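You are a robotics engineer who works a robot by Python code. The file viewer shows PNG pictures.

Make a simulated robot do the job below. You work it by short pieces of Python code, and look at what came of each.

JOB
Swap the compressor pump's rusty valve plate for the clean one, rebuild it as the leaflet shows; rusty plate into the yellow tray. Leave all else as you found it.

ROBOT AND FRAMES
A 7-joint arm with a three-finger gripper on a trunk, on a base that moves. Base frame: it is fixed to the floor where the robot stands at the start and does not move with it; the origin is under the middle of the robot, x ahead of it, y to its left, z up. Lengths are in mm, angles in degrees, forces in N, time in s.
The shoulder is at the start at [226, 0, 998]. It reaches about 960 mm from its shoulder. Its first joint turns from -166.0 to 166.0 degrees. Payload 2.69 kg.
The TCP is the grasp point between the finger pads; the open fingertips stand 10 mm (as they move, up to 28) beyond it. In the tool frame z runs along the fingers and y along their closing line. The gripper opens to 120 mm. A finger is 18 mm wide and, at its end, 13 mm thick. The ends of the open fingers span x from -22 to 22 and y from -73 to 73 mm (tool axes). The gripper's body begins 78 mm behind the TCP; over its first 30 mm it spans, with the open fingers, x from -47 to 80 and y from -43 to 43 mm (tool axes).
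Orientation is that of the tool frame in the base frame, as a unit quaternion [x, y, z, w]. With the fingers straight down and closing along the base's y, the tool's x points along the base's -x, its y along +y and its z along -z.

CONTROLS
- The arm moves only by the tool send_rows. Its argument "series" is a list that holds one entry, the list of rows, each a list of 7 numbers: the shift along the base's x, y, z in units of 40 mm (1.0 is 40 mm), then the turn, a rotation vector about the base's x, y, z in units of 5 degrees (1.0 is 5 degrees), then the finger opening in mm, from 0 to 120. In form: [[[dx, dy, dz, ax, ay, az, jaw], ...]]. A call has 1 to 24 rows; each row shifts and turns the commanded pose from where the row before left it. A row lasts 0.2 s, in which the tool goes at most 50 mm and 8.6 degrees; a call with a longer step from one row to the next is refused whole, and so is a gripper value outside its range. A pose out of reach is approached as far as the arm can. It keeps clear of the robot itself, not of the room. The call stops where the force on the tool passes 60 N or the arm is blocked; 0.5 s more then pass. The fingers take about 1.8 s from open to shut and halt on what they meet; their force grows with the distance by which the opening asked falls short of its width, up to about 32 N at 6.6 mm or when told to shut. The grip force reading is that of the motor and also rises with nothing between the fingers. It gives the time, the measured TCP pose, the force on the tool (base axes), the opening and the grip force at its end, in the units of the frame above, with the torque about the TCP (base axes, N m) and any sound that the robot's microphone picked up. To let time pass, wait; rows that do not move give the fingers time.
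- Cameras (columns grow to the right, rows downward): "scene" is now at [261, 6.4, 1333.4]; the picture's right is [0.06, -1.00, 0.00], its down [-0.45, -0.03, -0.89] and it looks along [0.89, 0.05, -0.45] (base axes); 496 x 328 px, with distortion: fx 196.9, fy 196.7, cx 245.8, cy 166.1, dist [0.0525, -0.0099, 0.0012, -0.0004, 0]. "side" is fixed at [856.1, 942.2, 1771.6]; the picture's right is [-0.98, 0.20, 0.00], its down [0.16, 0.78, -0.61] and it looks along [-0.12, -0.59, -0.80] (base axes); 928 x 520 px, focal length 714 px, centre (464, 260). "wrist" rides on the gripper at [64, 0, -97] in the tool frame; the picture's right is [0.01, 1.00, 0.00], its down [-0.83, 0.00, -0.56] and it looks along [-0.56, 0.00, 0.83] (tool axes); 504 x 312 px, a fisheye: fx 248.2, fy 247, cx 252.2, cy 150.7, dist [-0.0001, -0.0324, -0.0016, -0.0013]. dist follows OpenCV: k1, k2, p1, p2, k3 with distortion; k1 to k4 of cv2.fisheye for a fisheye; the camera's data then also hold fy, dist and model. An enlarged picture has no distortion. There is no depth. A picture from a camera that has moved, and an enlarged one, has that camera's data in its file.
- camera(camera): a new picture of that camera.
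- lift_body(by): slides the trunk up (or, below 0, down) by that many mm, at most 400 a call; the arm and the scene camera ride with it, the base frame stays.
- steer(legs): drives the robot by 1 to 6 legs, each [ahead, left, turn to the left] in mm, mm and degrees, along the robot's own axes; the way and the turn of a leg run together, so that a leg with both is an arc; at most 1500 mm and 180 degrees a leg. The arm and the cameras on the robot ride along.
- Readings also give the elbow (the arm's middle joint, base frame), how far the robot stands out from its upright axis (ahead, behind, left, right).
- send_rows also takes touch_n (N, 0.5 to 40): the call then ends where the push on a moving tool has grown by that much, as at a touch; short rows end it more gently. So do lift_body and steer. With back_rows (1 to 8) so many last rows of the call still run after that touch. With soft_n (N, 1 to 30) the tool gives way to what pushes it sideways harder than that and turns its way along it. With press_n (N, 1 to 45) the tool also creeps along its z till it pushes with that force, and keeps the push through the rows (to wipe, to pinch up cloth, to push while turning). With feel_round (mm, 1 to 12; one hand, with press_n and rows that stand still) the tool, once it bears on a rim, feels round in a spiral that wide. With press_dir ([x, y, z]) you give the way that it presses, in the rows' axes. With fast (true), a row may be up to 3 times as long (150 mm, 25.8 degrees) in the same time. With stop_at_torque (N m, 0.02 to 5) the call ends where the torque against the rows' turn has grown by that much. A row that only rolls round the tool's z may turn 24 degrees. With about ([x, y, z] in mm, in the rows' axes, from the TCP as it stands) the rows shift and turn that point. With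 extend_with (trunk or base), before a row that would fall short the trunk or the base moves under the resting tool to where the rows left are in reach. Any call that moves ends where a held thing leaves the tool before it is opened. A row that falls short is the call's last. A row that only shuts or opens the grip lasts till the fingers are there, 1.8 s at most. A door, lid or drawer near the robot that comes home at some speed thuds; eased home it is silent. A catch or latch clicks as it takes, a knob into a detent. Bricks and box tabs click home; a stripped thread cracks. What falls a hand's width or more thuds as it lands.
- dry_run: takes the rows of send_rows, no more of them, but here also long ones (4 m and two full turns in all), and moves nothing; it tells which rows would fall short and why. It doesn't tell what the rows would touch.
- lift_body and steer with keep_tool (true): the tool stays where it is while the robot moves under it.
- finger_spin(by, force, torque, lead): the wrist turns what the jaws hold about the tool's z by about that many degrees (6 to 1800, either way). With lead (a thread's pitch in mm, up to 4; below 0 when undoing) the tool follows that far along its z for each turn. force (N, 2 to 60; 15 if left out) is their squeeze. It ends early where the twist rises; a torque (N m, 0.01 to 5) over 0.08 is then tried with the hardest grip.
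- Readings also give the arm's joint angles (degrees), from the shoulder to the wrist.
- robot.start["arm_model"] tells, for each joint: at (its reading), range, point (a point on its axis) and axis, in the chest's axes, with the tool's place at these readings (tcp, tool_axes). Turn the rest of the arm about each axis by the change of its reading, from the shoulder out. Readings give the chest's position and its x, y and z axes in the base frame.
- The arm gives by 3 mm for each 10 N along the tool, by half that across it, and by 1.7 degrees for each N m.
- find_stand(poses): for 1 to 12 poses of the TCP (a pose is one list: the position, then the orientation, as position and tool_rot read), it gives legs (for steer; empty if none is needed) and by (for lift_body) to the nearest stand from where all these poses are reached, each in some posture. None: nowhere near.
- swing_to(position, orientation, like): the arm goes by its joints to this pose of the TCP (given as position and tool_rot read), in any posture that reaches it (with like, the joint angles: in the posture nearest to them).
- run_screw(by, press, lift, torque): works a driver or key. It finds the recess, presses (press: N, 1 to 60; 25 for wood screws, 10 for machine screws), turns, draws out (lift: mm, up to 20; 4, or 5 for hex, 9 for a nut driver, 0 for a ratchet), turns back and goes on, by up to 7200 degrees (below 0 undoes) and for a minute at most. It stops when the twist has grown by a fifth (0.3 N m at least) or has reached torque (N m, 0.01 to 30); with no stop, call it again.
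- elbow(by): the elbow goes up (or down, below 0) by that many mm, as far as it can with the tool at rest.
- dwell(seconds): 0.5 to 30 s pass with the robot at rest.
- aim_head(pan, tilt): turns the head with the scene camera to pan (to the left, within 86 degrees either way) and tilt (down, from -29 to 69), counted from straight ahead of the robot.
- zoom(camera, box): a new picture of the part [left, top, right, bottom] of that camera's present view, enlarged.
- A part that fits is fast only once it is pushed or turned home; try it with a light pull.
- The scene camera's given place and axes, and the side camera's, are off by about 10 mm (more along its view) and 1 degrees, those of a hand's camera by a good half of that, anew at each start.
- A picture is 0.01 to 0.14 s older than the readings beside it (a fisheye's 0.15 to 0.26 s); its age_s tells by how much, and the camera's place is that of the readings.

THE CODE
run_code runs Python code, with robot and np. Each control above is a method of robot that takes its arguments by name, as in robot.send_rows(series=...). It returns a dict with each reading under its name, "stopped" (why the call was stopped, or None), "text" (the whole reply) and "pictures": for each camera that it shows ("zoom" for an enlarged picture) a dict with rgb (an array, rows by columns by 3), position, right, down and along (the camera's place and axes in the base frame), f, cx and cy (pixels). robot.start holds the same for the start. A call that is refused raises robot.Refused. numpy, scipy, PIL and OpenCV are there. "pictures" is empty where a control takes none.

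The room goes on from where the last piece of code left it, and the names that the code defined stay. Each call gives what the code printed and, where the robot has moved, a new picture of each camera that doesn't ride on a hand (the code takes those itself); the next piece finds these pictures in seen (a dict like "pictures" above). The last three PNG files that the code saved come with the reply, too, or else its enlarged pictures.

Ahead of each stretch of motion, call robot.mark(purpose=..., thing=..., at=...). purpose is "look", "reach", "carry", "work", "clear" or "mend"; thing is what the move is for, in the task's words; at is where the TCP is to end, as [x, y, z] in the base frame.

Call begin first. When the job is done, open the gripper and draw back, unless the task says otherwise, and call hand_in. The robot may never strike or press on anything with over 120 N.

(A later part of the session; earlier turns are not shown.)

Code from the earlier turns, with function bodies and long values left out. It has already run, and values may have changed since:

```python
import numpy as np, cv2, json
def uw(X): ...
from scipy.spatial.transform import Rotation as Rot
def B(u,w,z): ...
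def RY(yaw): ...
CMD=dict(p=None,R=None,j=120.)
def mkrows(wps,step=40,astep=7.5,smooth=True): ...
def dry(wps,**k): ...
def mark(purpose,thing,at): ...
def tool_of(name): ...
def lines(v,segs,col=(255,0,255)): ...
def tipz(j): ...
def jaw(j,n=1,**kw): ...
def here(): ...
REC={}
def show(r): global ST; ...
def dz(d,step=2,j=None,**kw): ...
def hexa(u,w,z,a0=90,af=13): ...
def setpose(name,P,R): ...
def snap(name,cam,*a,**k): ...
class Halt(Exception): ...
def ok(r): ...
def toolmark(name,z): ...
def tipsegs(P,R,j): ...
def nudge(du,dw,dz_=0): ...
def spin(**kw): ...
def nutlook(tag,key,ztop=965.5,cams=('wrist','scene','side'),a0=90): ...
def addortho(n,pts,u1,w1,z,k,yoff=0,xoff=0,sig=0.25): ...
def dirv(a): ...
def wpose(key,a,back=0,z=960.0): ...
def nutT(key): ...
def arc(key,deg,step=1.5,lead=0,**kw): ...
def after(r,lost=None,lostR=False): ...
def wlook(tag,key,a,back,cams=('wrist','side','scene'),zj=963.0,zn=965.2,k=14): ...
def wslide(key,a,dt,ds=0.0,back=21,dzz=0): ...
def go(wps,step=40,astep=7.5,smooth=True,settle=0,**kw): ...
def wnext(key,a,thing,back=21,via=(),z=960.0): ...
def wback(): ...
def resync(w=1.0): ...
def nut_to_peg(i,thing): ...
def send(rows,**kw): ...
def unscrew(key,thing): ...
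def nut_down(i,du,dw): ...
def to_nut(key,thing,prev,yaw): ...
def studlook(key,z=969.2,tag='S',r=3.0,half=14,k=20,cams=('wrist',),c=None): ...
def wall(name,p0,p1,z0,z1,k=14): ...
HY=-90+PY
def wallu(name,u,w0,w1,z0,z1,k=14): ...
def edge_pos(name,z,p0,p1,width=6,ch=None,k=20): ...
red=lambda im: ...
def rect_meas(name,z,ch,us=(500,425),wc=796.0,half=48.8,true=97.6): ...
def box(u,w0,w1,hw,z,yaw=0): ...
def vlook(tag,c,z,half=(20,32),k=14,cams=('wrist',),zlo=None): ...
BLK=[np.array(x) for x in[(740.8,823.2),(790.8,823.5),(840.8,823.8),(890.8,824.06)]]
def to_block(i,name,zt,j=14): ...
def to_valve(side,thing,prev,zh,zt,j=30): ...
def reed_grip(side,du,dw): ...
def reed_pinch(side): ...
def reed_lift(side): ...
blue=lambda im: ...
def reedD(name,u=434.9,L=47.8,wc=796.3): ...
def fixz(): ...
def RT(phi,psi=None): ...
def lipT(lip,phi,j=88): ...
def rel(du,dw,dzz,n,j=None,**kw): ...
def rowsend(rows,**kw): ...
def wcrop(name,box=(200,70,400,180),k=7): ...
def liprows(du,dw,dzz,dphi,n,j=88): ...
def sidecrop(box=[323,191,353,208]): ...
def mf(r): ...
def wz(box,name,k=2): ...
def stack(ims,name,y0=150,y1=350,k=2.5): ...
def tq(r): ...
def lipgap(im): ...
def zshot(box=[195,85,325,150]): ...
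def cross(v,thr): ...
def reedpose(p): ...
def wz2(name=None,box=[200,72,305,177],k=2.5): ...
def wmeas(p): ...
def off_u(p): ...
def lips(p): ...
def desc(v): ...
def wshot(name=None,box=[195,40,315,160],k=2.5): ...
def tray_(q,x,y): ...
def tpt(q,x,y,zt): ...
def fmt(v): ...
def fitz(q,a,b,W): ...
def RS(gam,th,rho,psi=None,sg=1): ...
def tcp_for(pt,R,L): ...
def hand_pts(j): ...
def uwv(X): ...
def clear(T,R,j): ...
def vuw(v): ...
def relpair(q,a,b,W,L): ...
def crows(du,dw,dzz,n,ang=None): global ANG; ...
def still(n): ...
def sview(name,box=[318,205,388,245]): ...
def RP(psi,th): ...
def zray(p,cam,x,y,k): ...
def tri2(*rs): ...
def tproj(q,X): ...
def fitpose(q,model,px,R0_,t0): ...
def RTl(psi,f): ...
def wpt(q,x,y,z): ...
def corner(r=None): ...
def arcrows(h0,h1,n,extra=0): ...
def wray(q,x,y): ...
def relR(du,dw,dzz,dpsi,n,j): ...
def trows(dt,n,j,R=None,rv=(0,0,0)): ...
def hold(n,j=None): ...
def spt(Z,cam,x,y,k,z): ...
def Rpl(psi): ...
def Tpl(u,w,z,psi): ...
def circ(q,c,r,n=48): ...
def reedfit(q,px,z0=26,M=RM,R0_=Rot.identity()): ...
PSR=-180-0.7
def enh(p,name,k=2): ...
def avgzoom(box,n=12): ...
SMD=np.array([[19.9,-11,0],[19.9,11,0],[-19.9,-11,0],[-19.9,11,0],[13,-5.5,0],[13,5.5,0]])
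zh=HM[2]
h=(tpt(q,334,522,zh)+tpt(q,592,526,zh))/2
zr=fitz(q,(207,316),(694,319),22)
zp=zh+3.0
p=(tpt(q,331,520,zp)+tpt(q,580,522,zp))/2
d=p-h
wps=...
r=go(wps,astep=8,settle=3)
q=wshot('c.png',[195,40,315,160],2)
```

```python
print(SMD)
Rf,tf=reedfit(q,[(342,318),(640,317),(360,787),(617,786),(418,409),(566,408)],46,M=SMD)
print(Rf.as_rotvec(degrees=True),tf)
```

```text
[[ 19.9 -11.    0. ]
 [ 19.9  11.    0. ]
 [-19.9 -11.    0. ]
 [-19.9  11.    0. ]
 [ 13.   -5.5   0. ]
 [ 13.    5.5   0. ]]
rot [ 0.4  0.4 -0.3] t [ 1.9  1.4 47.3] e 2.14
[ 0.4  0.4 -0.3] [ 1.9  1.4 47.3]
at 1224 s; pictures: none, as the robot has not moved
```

```python
print(CMD)
mark('reach','brass stop',(890,823,845))
r=rowsend(trows([tf[0]-1.5,tf[1],tf[2]-25.5-5],3,29)+trows([0,0,5],3,29),touch_n=3)
r=rowsend(hold(4,10))
q=wshot('a.png',[195,40,315,160],2)
```

```text
{'p': array([1066.5,  576.6,  862.8]), 'R': Rotation.from_matrix(array([[ 0.3,  0.9,  0. ],
                            [ 0.9, -0.3,  0. ],
                            [ 0. ,  0. , -1. ]])), 'j': 30.0}
t 1225.7 [891.1 823.6 841. ] F(u,w,z) [-0.8 -0.2 -0.2] T [-0.01, -0.01, 0.01] g 29.2 0.1 None
t 1227.3 [891.  823.6 840.8] F(u,w,z) [ 0.8  0.5 -0.6] T [0.0, 0.01, 0.0] g 22.2 31.8 None
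at 1227 s; pictures: scene, side, a.png
```

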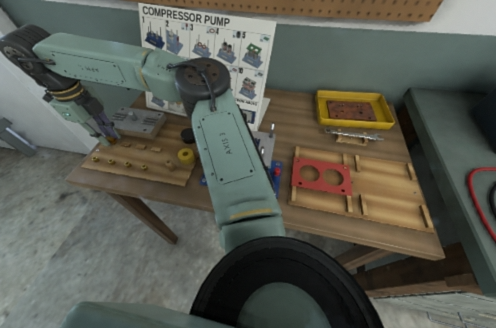

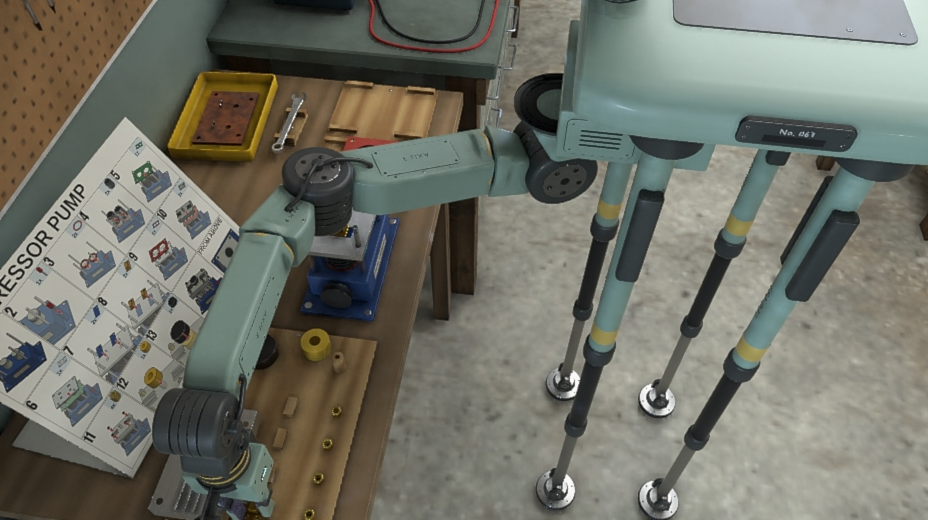

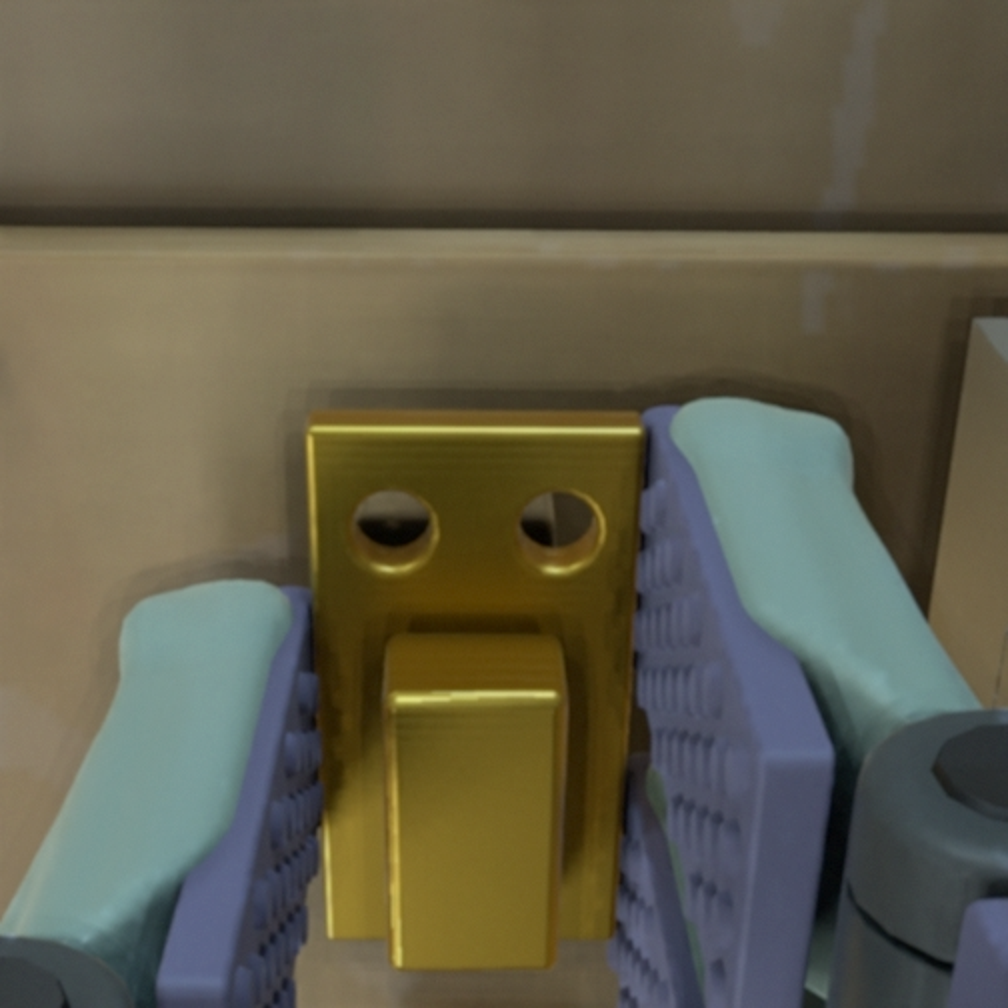

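```python
Rf,tf=reedfit(q,[(308,427),(643,427),(326,938),(613,936),(394,532),(561,532)],25,M=SMD)
HM=tf+Rf.apply([13,0,0]); print(HM)
T=tcp_for((433.9,813.3,935.3+4+2.5),RY(PSR),HM); print(T)
print(clear(T,RY(PSR),22), clear((T[0],T[1],955),RY(PSR),28))
mark('carry','brass stop',(T[0],T[1],955))
CMD['j']=10
wps=[((891,823.6,880),HY,10,20),((780,820,985),-115,10),((650,815,1020),-145,10),((480,805,1020),-178,10),((T[0],T[1],1000),PSR,10,25),(T,PSR,10,12)]
print(dry(wps) if 'dry' in globals() else '')
```

```text
rot [ 1.6 -0.5  0.4] t [ 0.6 -0.1 26.7] e 3.25
[13.6 -0.  26.8]
(np.float64(434.06441993159876), np.float64(799.7182646457455), np.float64(968.6051436377311))
(10.9, 12.8) (8.0, -0.8)
23 every row is in reach
None
at 1227 s; pictures: scene, side
```

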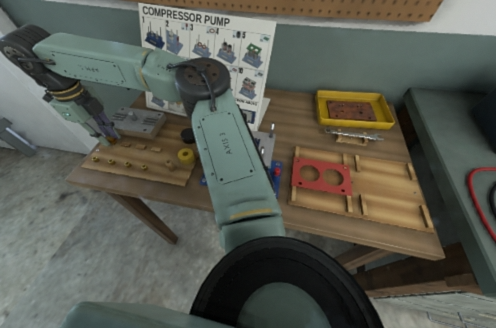

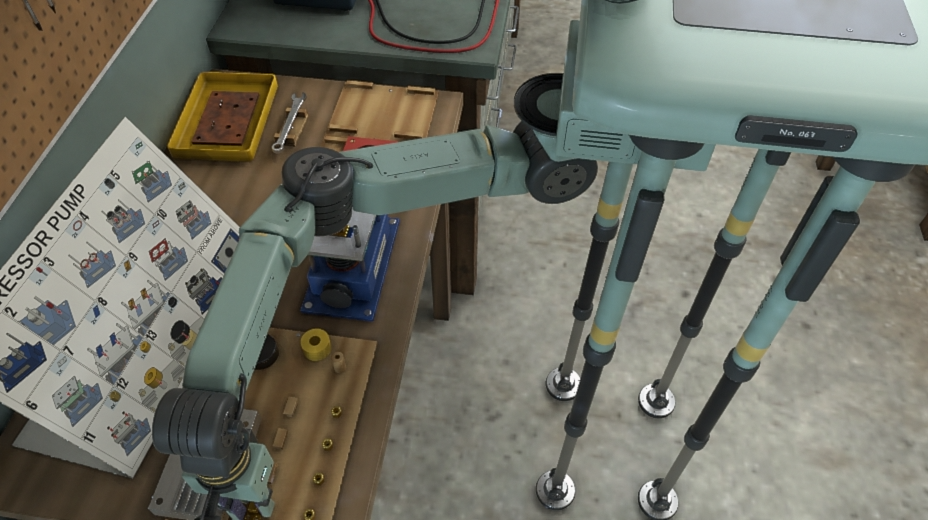

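```python
r=go(wps,step=40,astep=7.5,settle=3)
print(uw(r['position']).round(1),r['grip_width'],r['stopped'])
q=wshot('a.png',[195,40,315,160],2)
q2=wshot('b.png',[215,60,295,140],2)
```

```text
t1229.5 read [764.3, 819.4, 989.2] F [-0.4, -0.2, -0.2] T [0.01, -0.04, -0.01] g 10.4 0.0 J [-3, 111, -77, 87, -70, 103, 34]
    stopped in row 9: the held thing left the tool; the commanded pose is now the measured one
    est [763.77, 819.87, 989.1] rot [-0.01, 0.13, -119.14] resid [329.7, 20.1, 20.5] [-0.2, -0.01, 61.56]
[764.3 819.4 989.2] 10.4 stopped in row 9: the held thing left the tool; the commanded pose is now the measured one
at 1230 s; pictures: scene, side, a.png, b.png
```

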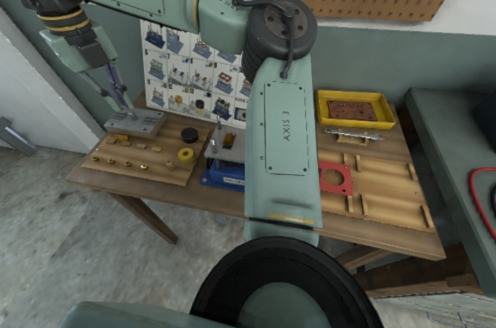

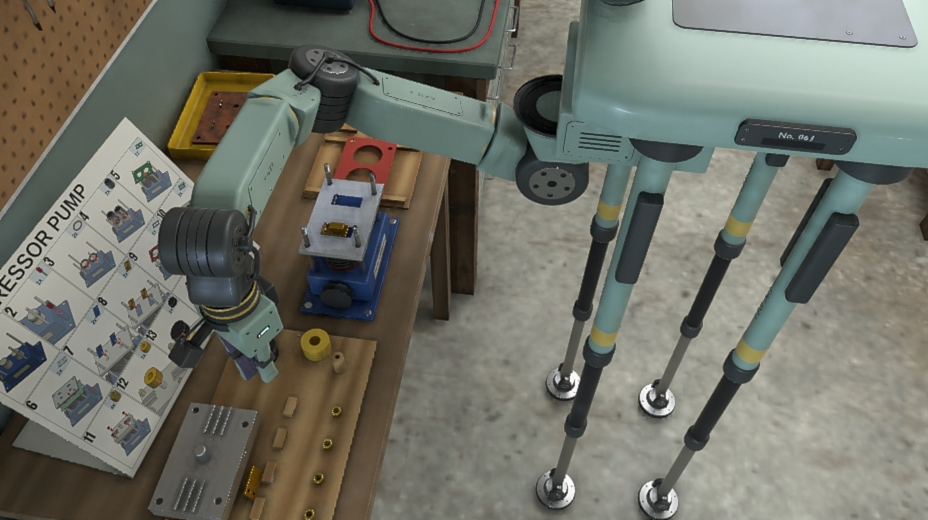

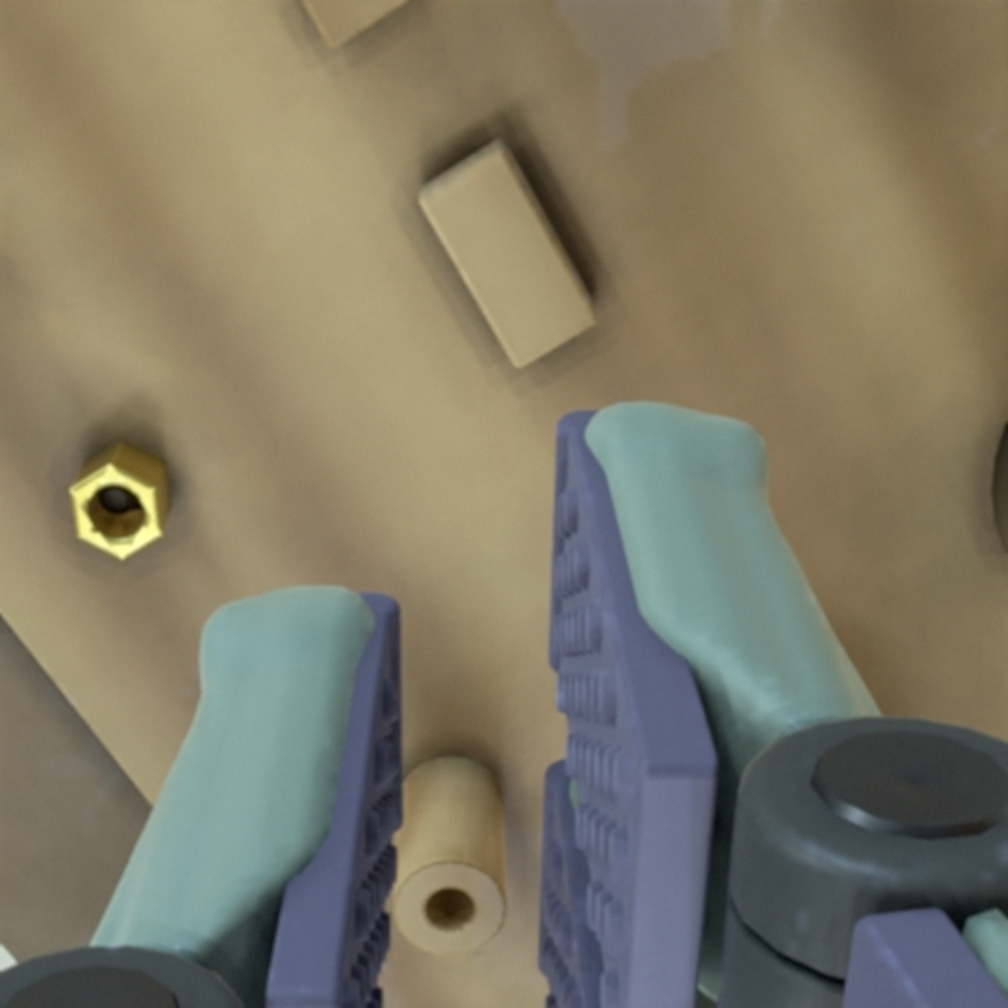

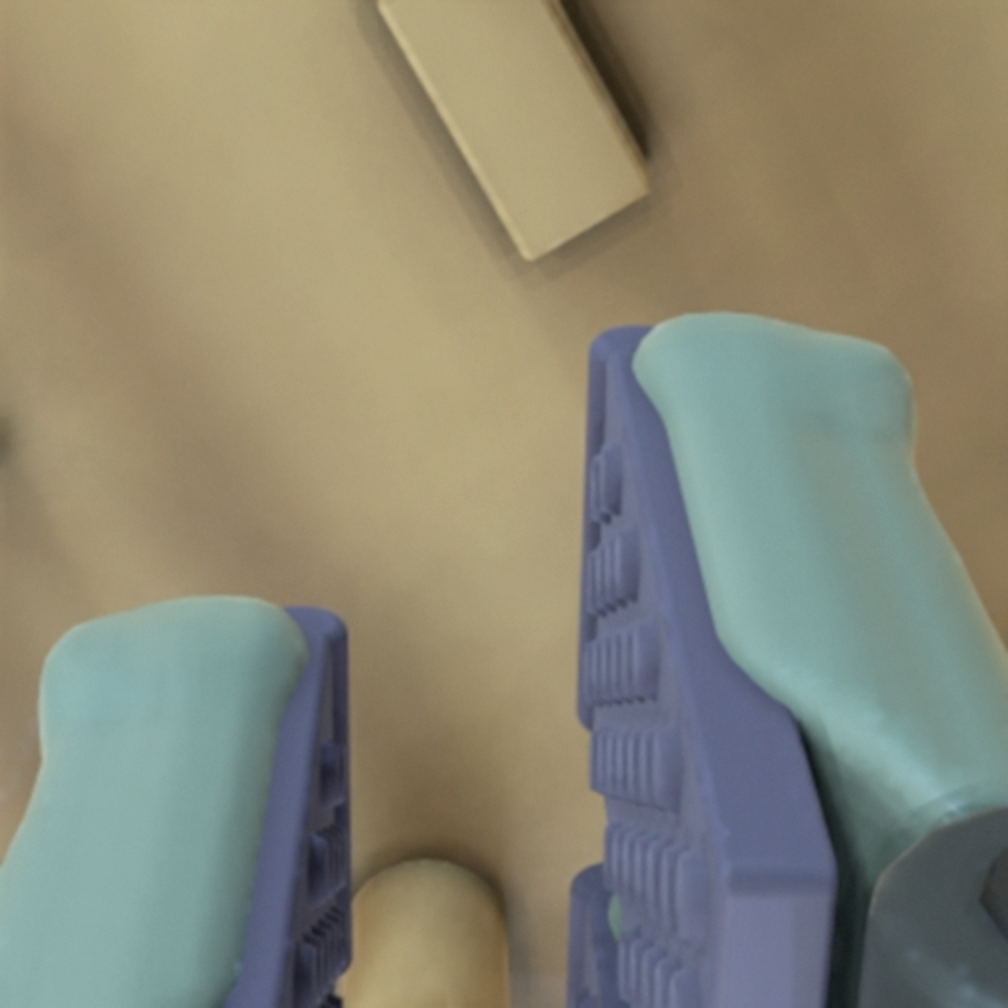

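```python
from PIL import Image
ps=robot.zoom(camera='side',box=[215,445,295,520])['pictures']['zoom']
Image.fromarray(ps['rgb']).save('a.png')
pc=robot.zoom(camera='scene',box=[95,115,155,165])['pictures']['zoom']
Image.fromarray(pc['rgb']).resize((pc['rgb'].shape[1]*2,pc['rgb'].shape[0]*2),Image.LANCZOS).save('b.png')
pw=robot.camera(camera='wrist')['pictures']['wrist']
Image.fromarray(pw['rgb']).resize((1008,624),Image.LANCZOS).save('c.png')
print(ps['rgb'].shape,pc['rgb'].shape,BLK)
```

```text
(520, 928, 3) (324, 496, 3) [array([740.8, 823.2]), array([790.8, 823.5]), array([840.8, 823.8]), array([890.8, 824.1])]
at 1230 s; pictures: a.png, b.png, c.png
```

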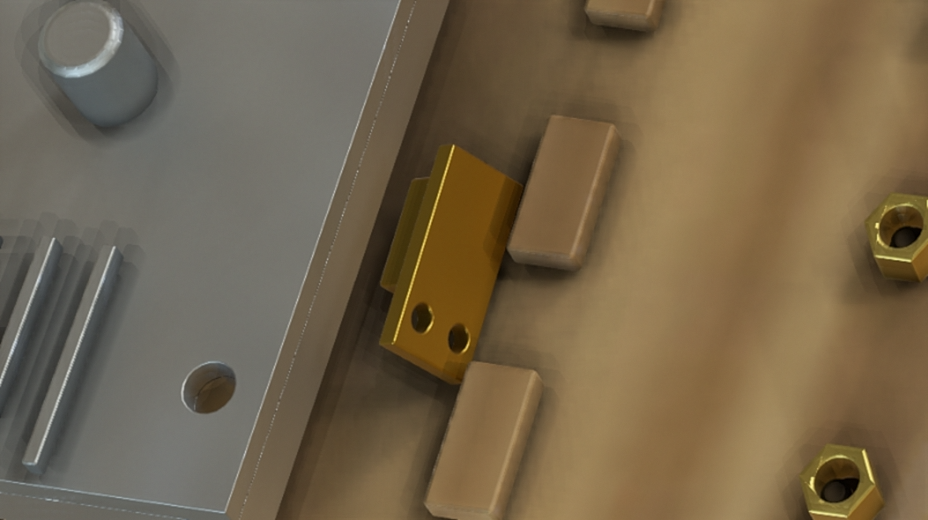

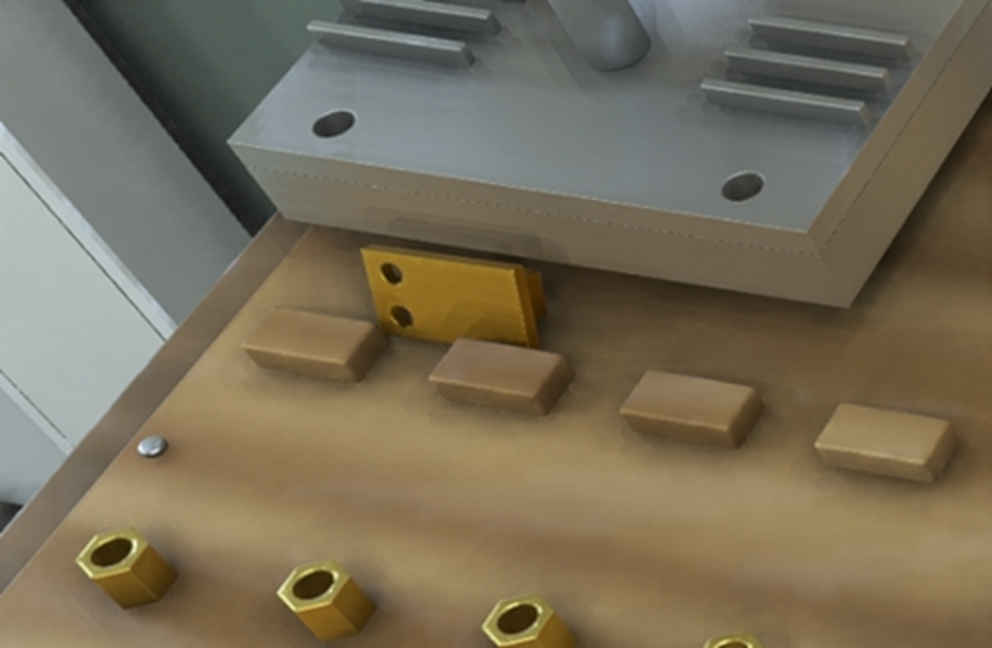

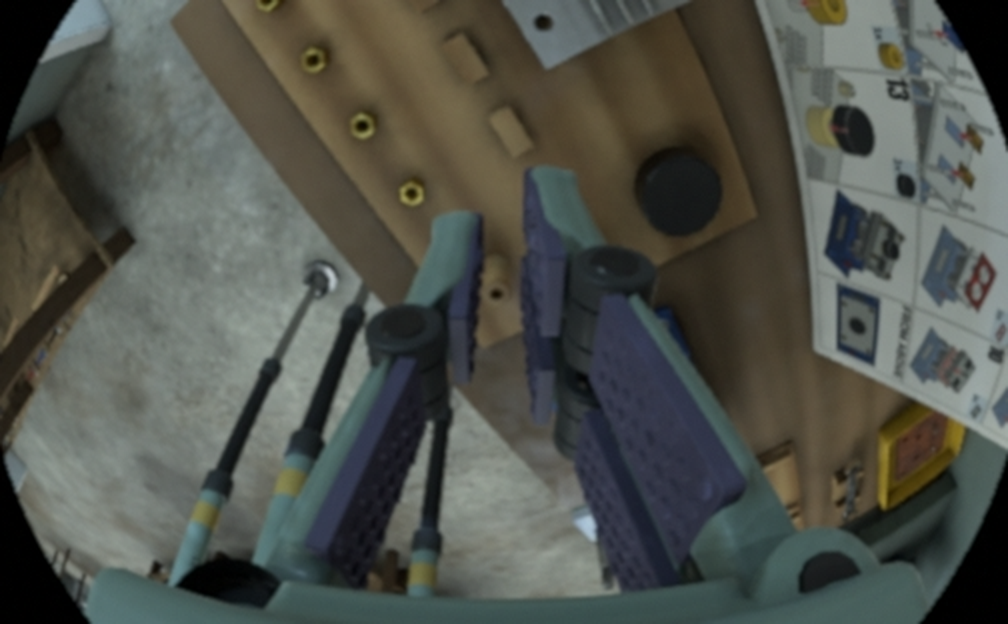

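```python
S=dict(upP=(391,349),upM=(454,146),h1=(422,318),h2=(458,338),loM=(523,182))
C=dict(upP=(361,251),upM=(514,267),h1=(391,273),h2=(402,316),loM=(531,347))
for k in S: print(k,tri2(zray(ps,'side',*S[k],1),zray(pc,'scene',*C[k],2)))
print('blk3',tri2(zray(ps,'side',541,372,1),zray(pc,'scene',347,357,2)),tri2(zray(ps,'side',471,362,1),zray(pc,'scene',377,323,2)))
print('blk2',tri2(zray(ps,'side',617,124,1),zray(pc,'scene',537,391,2)),tri2(zray(ps,'side',552,115,1),zray(pc,'scene',568,357,2)),tri2(zray(ps,'side',507,251,1),zray(pc,'scene',460,338,2)))
print('head',tri2(zray(ps,'side',226,513,1),zray(pc,'scene',229,143,2)),tri2(zray(ps,'side',208,387,1),zray(pc,'scene',334,123,2)))
print(REC)
```

```text
upP (array([880.6, 842.6, 825.4]), np.float64(0.3200488926691728))
upM (array([840.3, 843.5, 826.5]), np.float64(0.9011478746506777))
h1 (array([872.9, 839.9, 822.1]), np.float64(0.41607407798723495))
h2 (array([872.7, 835. , 812.2]), np.float64(0.3581313373760916))
loM (array([839.5, 833.8, 808.9]), np.float64(0.9175738172702415))
blk3 (array([876.7, 818. , 813.4]), np.float64(1.680751059063001)) (array([876.9, 831.2, 812.6]), np.float64(0.6013152143035999))
blk2 (array([826.6, 817.8, 813. ]), np.float64(1.306601775019289)) (array([826.4, 831. , 811.7]), np.float64(0.5764902969321789)) (array([854.7, 831. , 812.3]), np.float64(0.5025787250190388))
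head (array([918.2, 858.4, 838.8]), np.float64(0.4545655422068947)) (array([896.5, 869.3, 839.4]), np.float64(0.2793193926371191))
{'cover_on': (array([465.4, 796.5, 993.2]), Rotation.from_matrix(array([[-0.9,  0.3, -0. ],
                            [ 0.3,  0.9, -0. ],
                            [ 0. , -0. , -1. ]]))), 'cover_off': (array([660.1, 894.9, 836.2]), Rotation.from_matrix(array([[-0.9,  0.3, -0. ],
                            [ 0.3,  0.9,  0. ],
                            [ 0. , -0. , -1. ]]))), 'filter_on': (array([464.8, 797.2, 989.2]), Rotation.from_matrix(array([[-0.9,  0.3,  0. ],
                            [ 0.3,  0.9,  0. ],
                            [-0. ,  0. , -1. ]]))), 'filter_off': (array([651.2, 828.5, 943. ]), Rotation.from_matrix(array([[-0.9,  0.3,  0. ],
                            [ 0.3,  0.9, -0. ],
                            [-0. , -0. , -1. ]]))), 'wrench': (array([163.6, 994.9, 837.6]), Rotation.from_matrix(array([[ 0.3,  0.9,  0. ],
                            [ 0.9, -0.3,  0. ],
                            [ 0. ,  0. , -1. ]]))), 'wrench2': (array([162.9, 995.1, 838.3]), Rotation.from_matrix(array([[ 0.3,  0.9,  0. ],
                            [ 0.9, -0.3,  0. ],
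                            [ 0. ,  0. , -1. ]]))), 'head_on': (array([465.5, 796.4, 951. ]), Rotation.from_matrix(array([[ 0.3,  0.9, -0. ],
                            [ 0.9, -0.3, -0. ],
                            [-0. , -0. , -1. ]]))), 'head_off': (array([841.7, 906.1, 835.4]), Rotation.from_matrix(array([[ 0.3,  0.9,  0. ],
                            [ 0.9, -0.3,  0. ],
                            [ 0. , -0. , -1. ]]))), 'gasket_on': (array([465.5, 796. , 944.9]), Rotation.from_matrix(array([[ 0.3,  0.9, -0. ],
                            [ 0.9, -0.3,  0. ],
                            [ 0. , -0. , -1. ]]))), 'gasket_off': (array([250.4, 823.7, 834.2]), Rotation.from_matrix(array([[ 0.3,  0.9, -0. ],
                            [ 0.9, -0.3, -0. ],
                            [-0. , -0. , -1. ]]))), 'stopR_on': (array([434.6, 799.6, 955.7]), Rotation.from_matrix(array([[ 0.9, -0.3, -0. ],
                            [-0.3, -0.9,  0. ],
                            [-0. , -0. , -1. ]]))), 'stopR_off': (array([892. , 824.6, 841. ]), Rotation.from_matrix(array([[ 0.3,  0.9,  0. ],
                            [ 0.9, -0.3, -0. ],
                            [-0. ,  0. , -1. ]]))), 'stopL_on': (array([496.8, 799.5, 956. ]), Rotation.from_matrix(array([[ 0.9, -0.3, -0. ],
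                            [-0.3, -0.9,  0. ],
                            [-0. ,  0. , -1. ]]))), 'stopL_off': (array([791.1, 824.1, 842.8]), Rotation.from_matrix(array([[ 0.3,  0.9, -0. ],
                            [ 0.9, -0.3,  0. ],
                            [ 0. , -0. , -1. ]]))), 'reedR_on': (array([434.9, 796. , 949.3]), Rotation.from_matrix(array([[ 0.9, -0.3, -0. ],
                            [-0.3, -0.9, -0. ],
                            [ 0. ,  0. , -1. ]]))), 'reedL': array([666. , 767.8, 839.1]), 'reedR': array([739.1, 821.8, 813.2]), 'reedR_tcp': array([730.1, 821.8, 840.2]), 'stop1': array([789.2, 824. , 812.5]), 'plate_top': (array([464.3, 797.7, 983.7]), Rotation.from_matrix(array([[ 0.3,  0.9, -0. ],
                            [ 0.9, -0.3,  0. ],
                            [ 0. , -0. , -1. ]])), array([463.8, 797.7, 983.3])), 'plate_in': array([465.1, 796. , 981.6])}
at 1230 s; pictures: none, as the robot has not moved
```

```python
CMD['R']=Rot.from_quat(r['tool_rot']); CMD['p']=np.array(r['position'],float); CMD['j']=10.4
def tiltR(psi,phi):
    # tool tilted by phi about its own y so that +x_tool rises
    R=RY(psi)*Rot.from_rotvec([0,phi,0],degrees=True); return R
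for s in (70,-70): print(s,vuw(tiltR(-180,s).apply([1,0,0])).round(2),vuw(tiltR(-180,s).apply([0,0,1])).round(2))
wps=[((850,832,925),-172,50),((860.4,833.5,872),-180,50,20)]
dry(wps)
```

```text
70 [-0.   0.3  0.9] [-0.   0.9 -0.3]
-70 [-0.   0.3 -0.9] [ 0.  -0.9 -0.3]
13 every row is in reach
at 1230 s; pictures: scene, side
```

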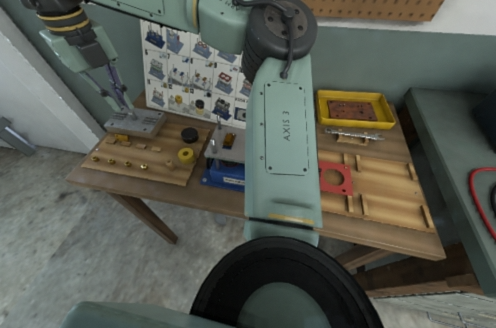

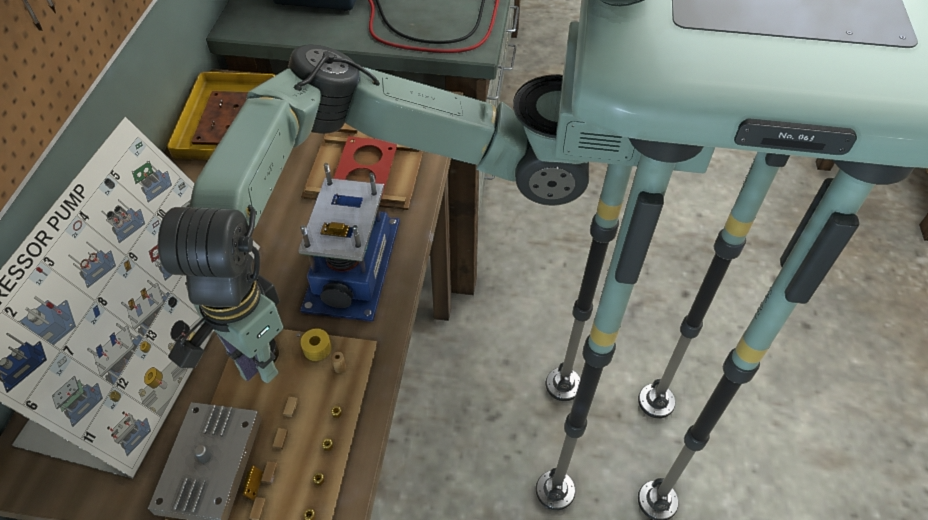

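```python
w2=wps+[((860.4,835,844.2),-180,50),((860.4,835,880),-180,30),((850,775,870),tiltR(-180,60),30),((847,766,838),tiltR(-180,70),30)]
rows=mkrows(w2,step=200,astep=12,smooth=False)[0]
d=robot.dry_run(series=[[[float(x) for x in r_] for r_ in rows]]); print(len(rows),d['text'])
print(uw(np.array([226,0,998.])),r['joints'] if 'joints' in r else [k for k in r])
```

```text
16 every row is in reach
[ 72.8 213.9 998. ] ['stopped', 'text', 'time_s', 'position', 'tool_rot', 'wrist_force', 'torque', 'grip_width', 'grip_force', 'joint angles', 'elbow', "joints allow a turn about the tool's z of", 'trunk travel left (down, up)', 'robot x, y, heading', 'stands out', 'chest position', 'chest axes', 'head pan, tilt', 'stopped in row 9', 'pictures']
at 1230 s; pictures: scene, side
```

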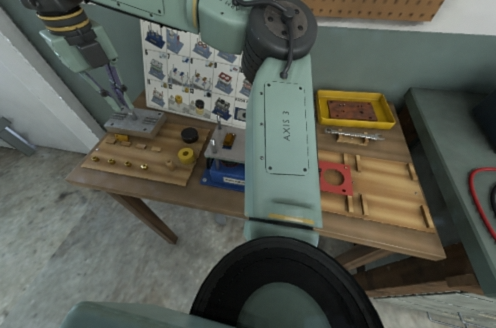

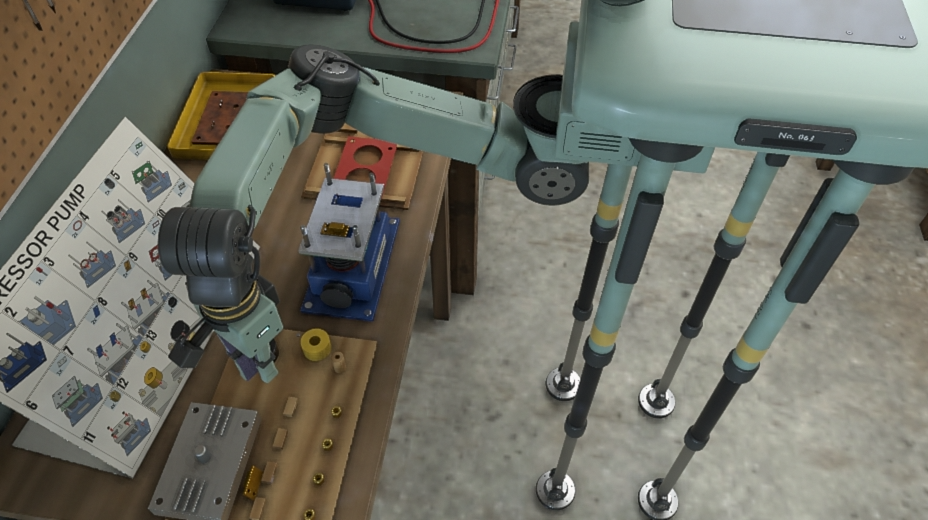

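```python
mark('mend','brass stop',(860.4,835,844.2))
r=go(wps,settle=3)
q=wshot('a.png',[180,25,330,175],2)
print(uw(q['tp']).round(1))
sview('b.png',[215,445,295,520])
```

```text
t1232.8 read [859.2, 832.7, 872.0] F [0.1, 0.2, -0.2] T [-0.03, 0.02, -0.04] g 50.3 0.0 J [-18, 106, -94, 74, -74, 90, 91]
    mean force: [-0.34, -0.26, -0.32]
    est [858.83, 833.4, 871.96] rot [-0.14, 0.6, -179.94] resid [-2.1, -0.1, -0.1] [-0.72, -0.17, 0.12]
[857.3 834.  871.9]
at 1233 s; pictures: scene, side, a.png, b.png
```

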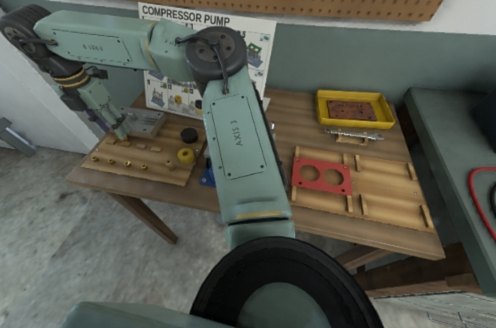

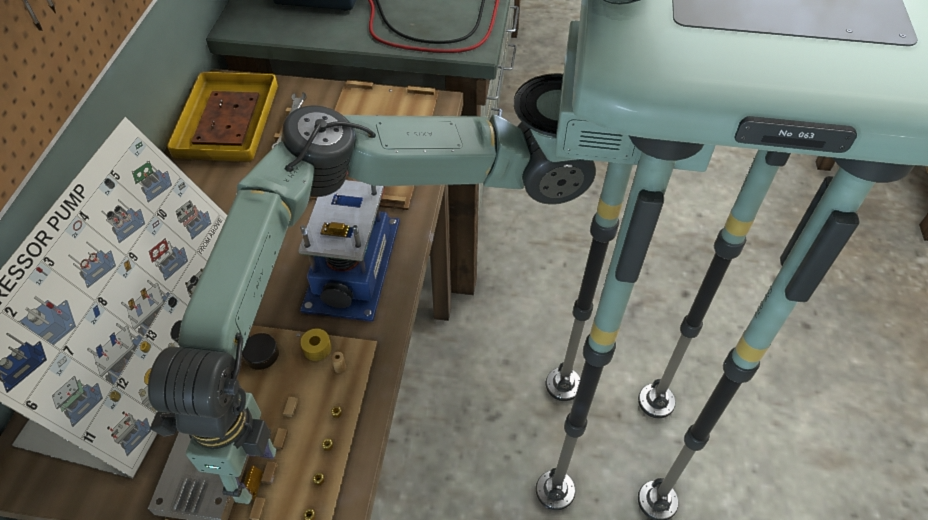

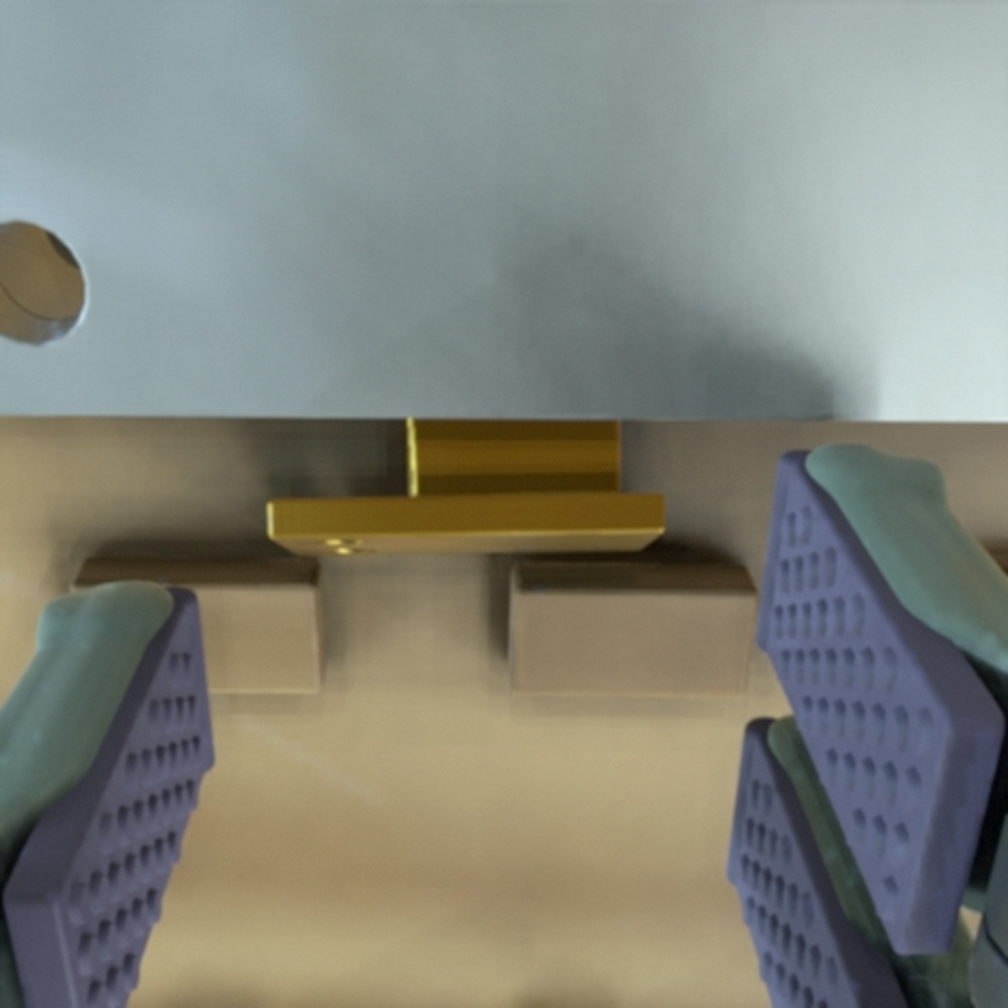

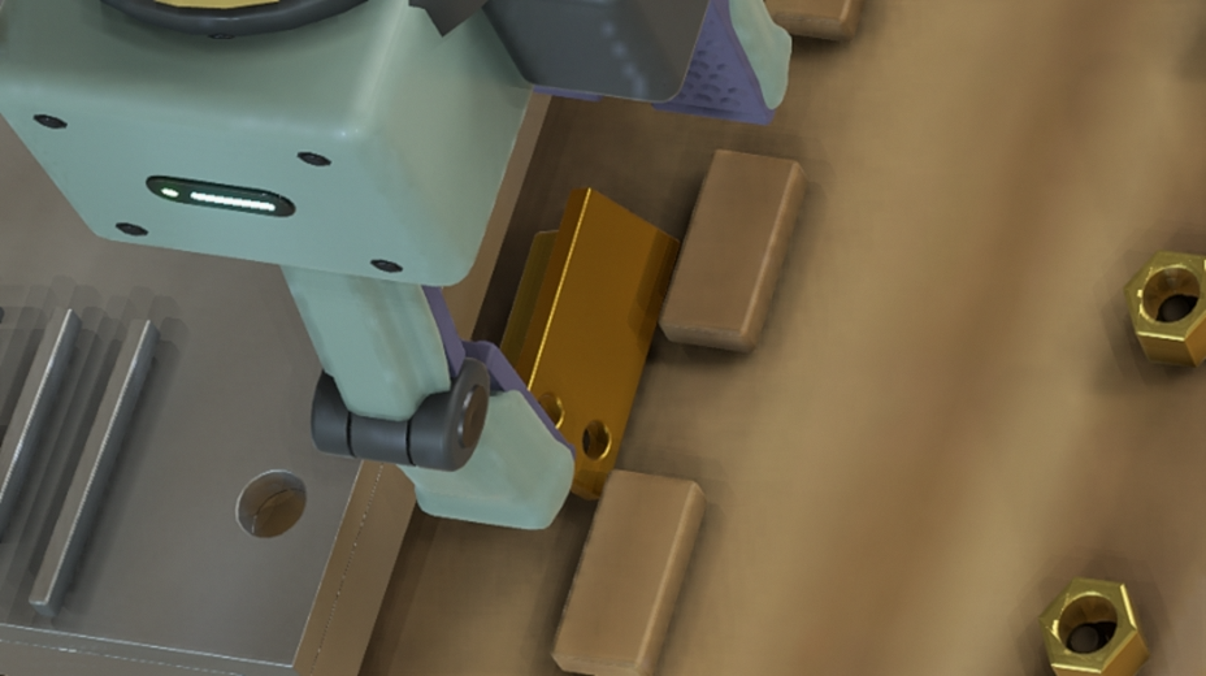

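```python
print('edge',fitz(q,(267,537),(665,530),39.8),fitz(q,(267,501),(664,493),39.8))
print('blk pitch',fitz(q,(321,585),(755,590),50), fitz(q,(510,590),(755,590),28))
for n,px,z in [('upP',(267,537),825.5),('upM',(665,530),825.5),('upP2',(267,501),823.4),('upM2',(664,493),823.4),('head',(200,416),839),('head2',(800,420),839),('b2',(510,590),812.5),('b2b',(755,590),812.5),('lo',(298,556),806.6),('lo2',(640,550),806.6)]:
    X=wpt(q,*px,z); print(n,X.round(1),q['tR'].inv().apply(B(*X)-q['tp']).round(1))
for zt in (26,28,30): print('pads',zt,tpt(q,790,452,zt).round(1),tpt(q,757,645,zt).round(1),tpt(q,197,592,zt).round(1),tpt(q,213,765,zt).round(1),tpt(q,747,722,zt).round(1))
```

```text
edge 45.30935448322272 47.70653725437613
blk pitch 62.747521640701706 61.18377498423751
upP [878.5 840.6 825.5] [  6.1 -21.3  46.4]
upM [838.3 841.5 825.5] [ 6.9 18.8 46.6]
upP2 [878.5 843.6 823.4] [  9.  -21.4  48.5]
upM2 [838.4 844.6 823.4] [10.  18.7 48.7]
head [881.6 856.9 839. ] [ 22.5 -24.4  33.1]
head2 [829.3 856.8 839. ] [22.3 27.9 33.3]
b2 [853.4 829.4 812.5] [-5.3  3.7 59.3]
b2b [825.7 829.5 812.5] [-5.3 31.4 59.5]
lo [877.7 831.  806.6] [ -3.8 -20.6  65.2]
lo2 [838.2 831.9 806.6] [-3.  18.8 65.3]
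pads 26 [21.9 25.7 26. ] [ 4.2 25.  26. ] [  9.2 -25.   26. ] [ -8.5 -25.3  26. ] [-3.7 25.  26. ]
pads 28 [21.3 26.2 28. ] [ 3.2 25.4 28. ] [  8.3 -25.4  28. ] [ -9.7 -25.7  28. ] [-4.8 25.4 28. ]
pads 30 [20.6 26.7 30. ] [ 2.2 25.9 30. ] [  7.4 -25.8  30. ] [-10.9 -26.   30. ] [-6.  25.8 30. ]
at 1233 s; pictures: none, as the robot has not moved
```

```python
r=rowsend(trows([-1.1,-1.25,3],1,49)+trows([0,0,26],4,49)+hold(2,49),touch_n=3)
q=wshot('a.png',[180,25,330,175],2)
print(uw(q['tp']).round(1))
sview('b.png',[215,445,295,520])
```

```text
t 1234.7 [861.2 831.6 845.1] F(u,w,z) [-0.7 -0.5 -0.9] T [-0.02, -0.01, 0.03] g 48.3 0.1 None
[860.3 831.8 845.1]
at 1235 s; pictures: scene, side, a.png, b.png
```

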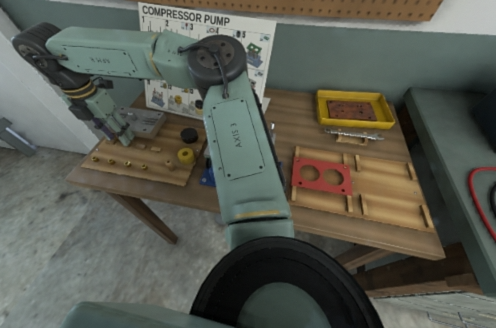

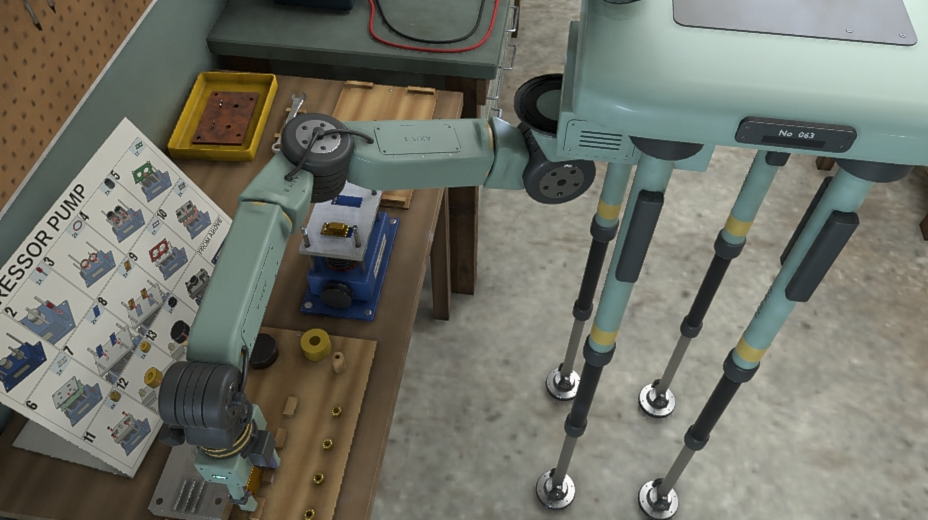

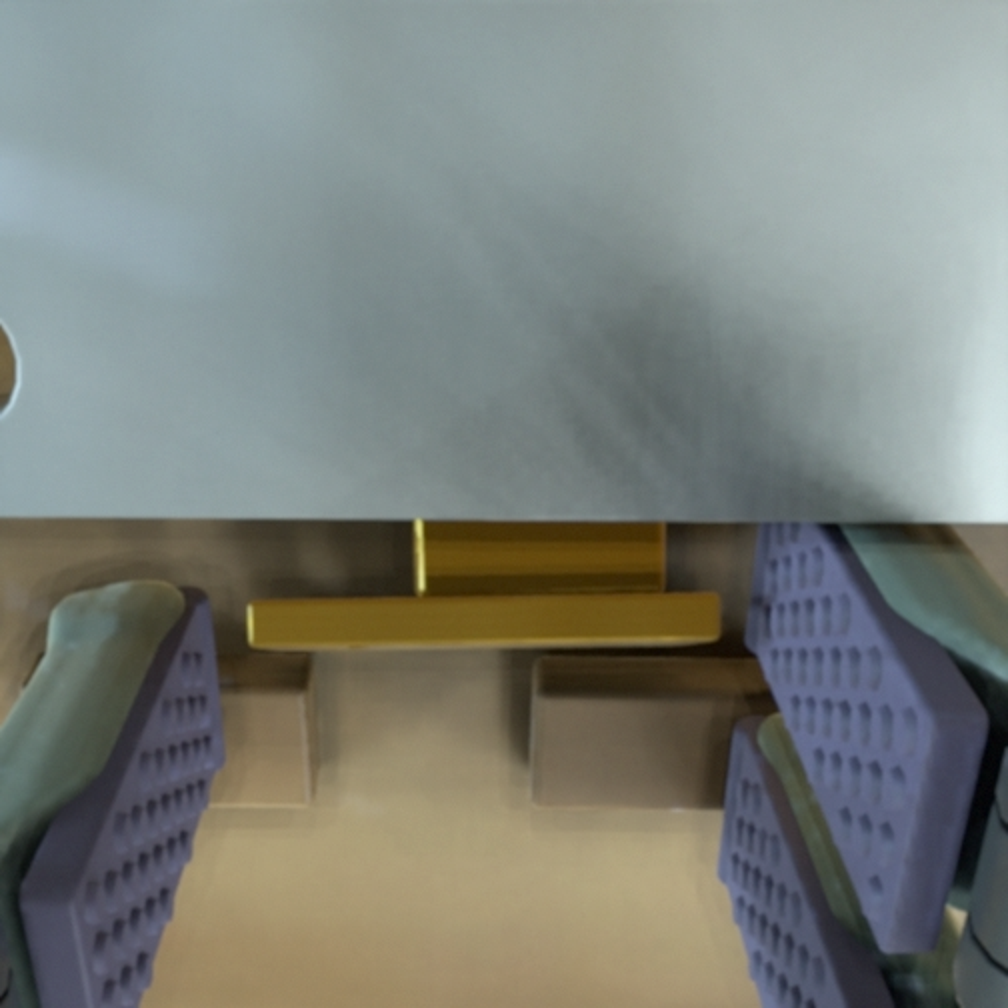

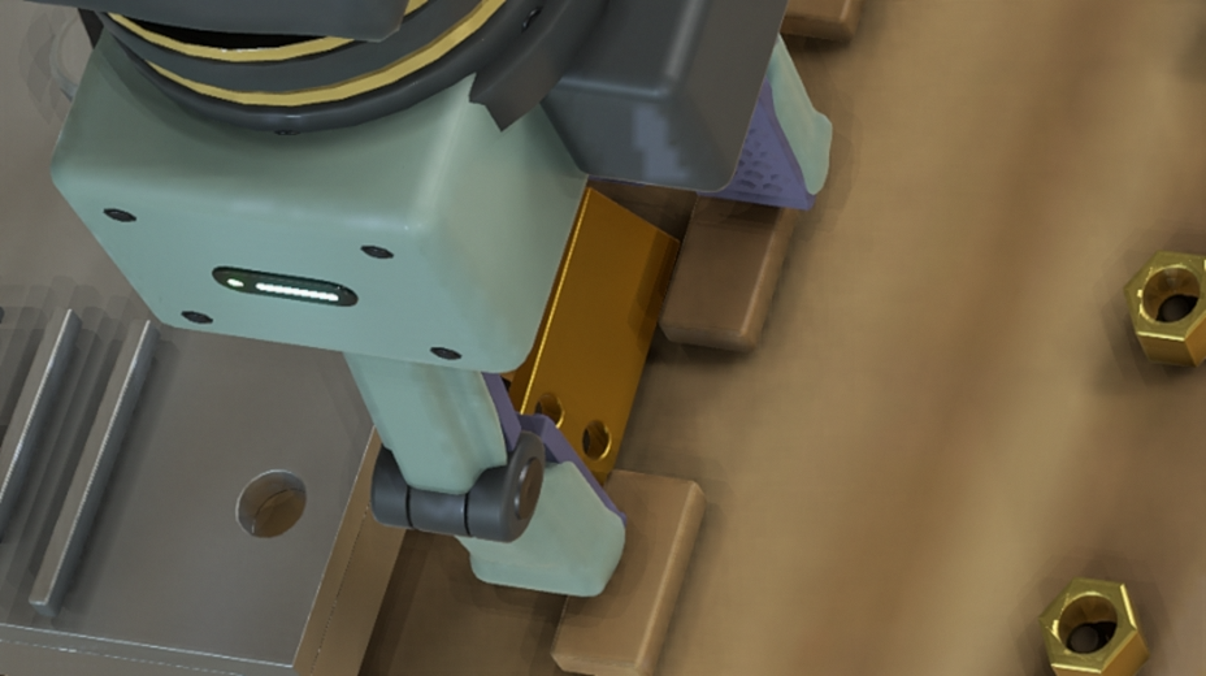

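```python
z1=fitz(q,(249,648),(720,639),39.8); z2=fitz(q,(249,601),(719,592),39.8); print(z1,z2)
print(tpt(q,249,648,z1).round(1),tpt(q,720,639,z1).round(1),tpt(q,249,601,z2).round(1),tpt(q,719,592,z2).round(1))
print('head',tpt(q,800,523,z1-13.5).round(1))
print('blk', tpt(q,535,694,z1+13).round(1), tpt(q,535,806,z1+13).round(1),tpt(q,311,690,z1+13).round(1))
```

```text
18.52622254351518 21.000446296312308
[  7.4 -19.6  18.5] [ 8.4 20.2 18.5] [ 10.6 -19.7  21. ] [11.5 20.1 21. ]
head [23.9 22.3  5. ]
blk [-3.8  5.4 31.5] [-16.5   5.7  31.5] [ -3.4 -16.2  31.5]
at 1235 s; pictures: none, as the robot has not moved
```

```python
r=rowsend(trows([0.9,0.3,1.6],1,48.5),touch_n=3)
r=rowsend(hold(4,30))
q=wshot('a.png',[180,25,330,175],2)
```

```text
t 1235.2 [860.2 834.4 841.7] F(u,w,z) [ 0.3 -0.2  0.3] T [0.01, 0.02, 0.02] g 48.3 0.1 None
t 1236.8 [860.7 832.3 842.9] F(u,w,z) [ 0.2 -1.3  1.1] T [-0.02, 0.01, 0.0] g 40.0 31.0 None
at 1237 s; pictures: scene, side, a.png
```

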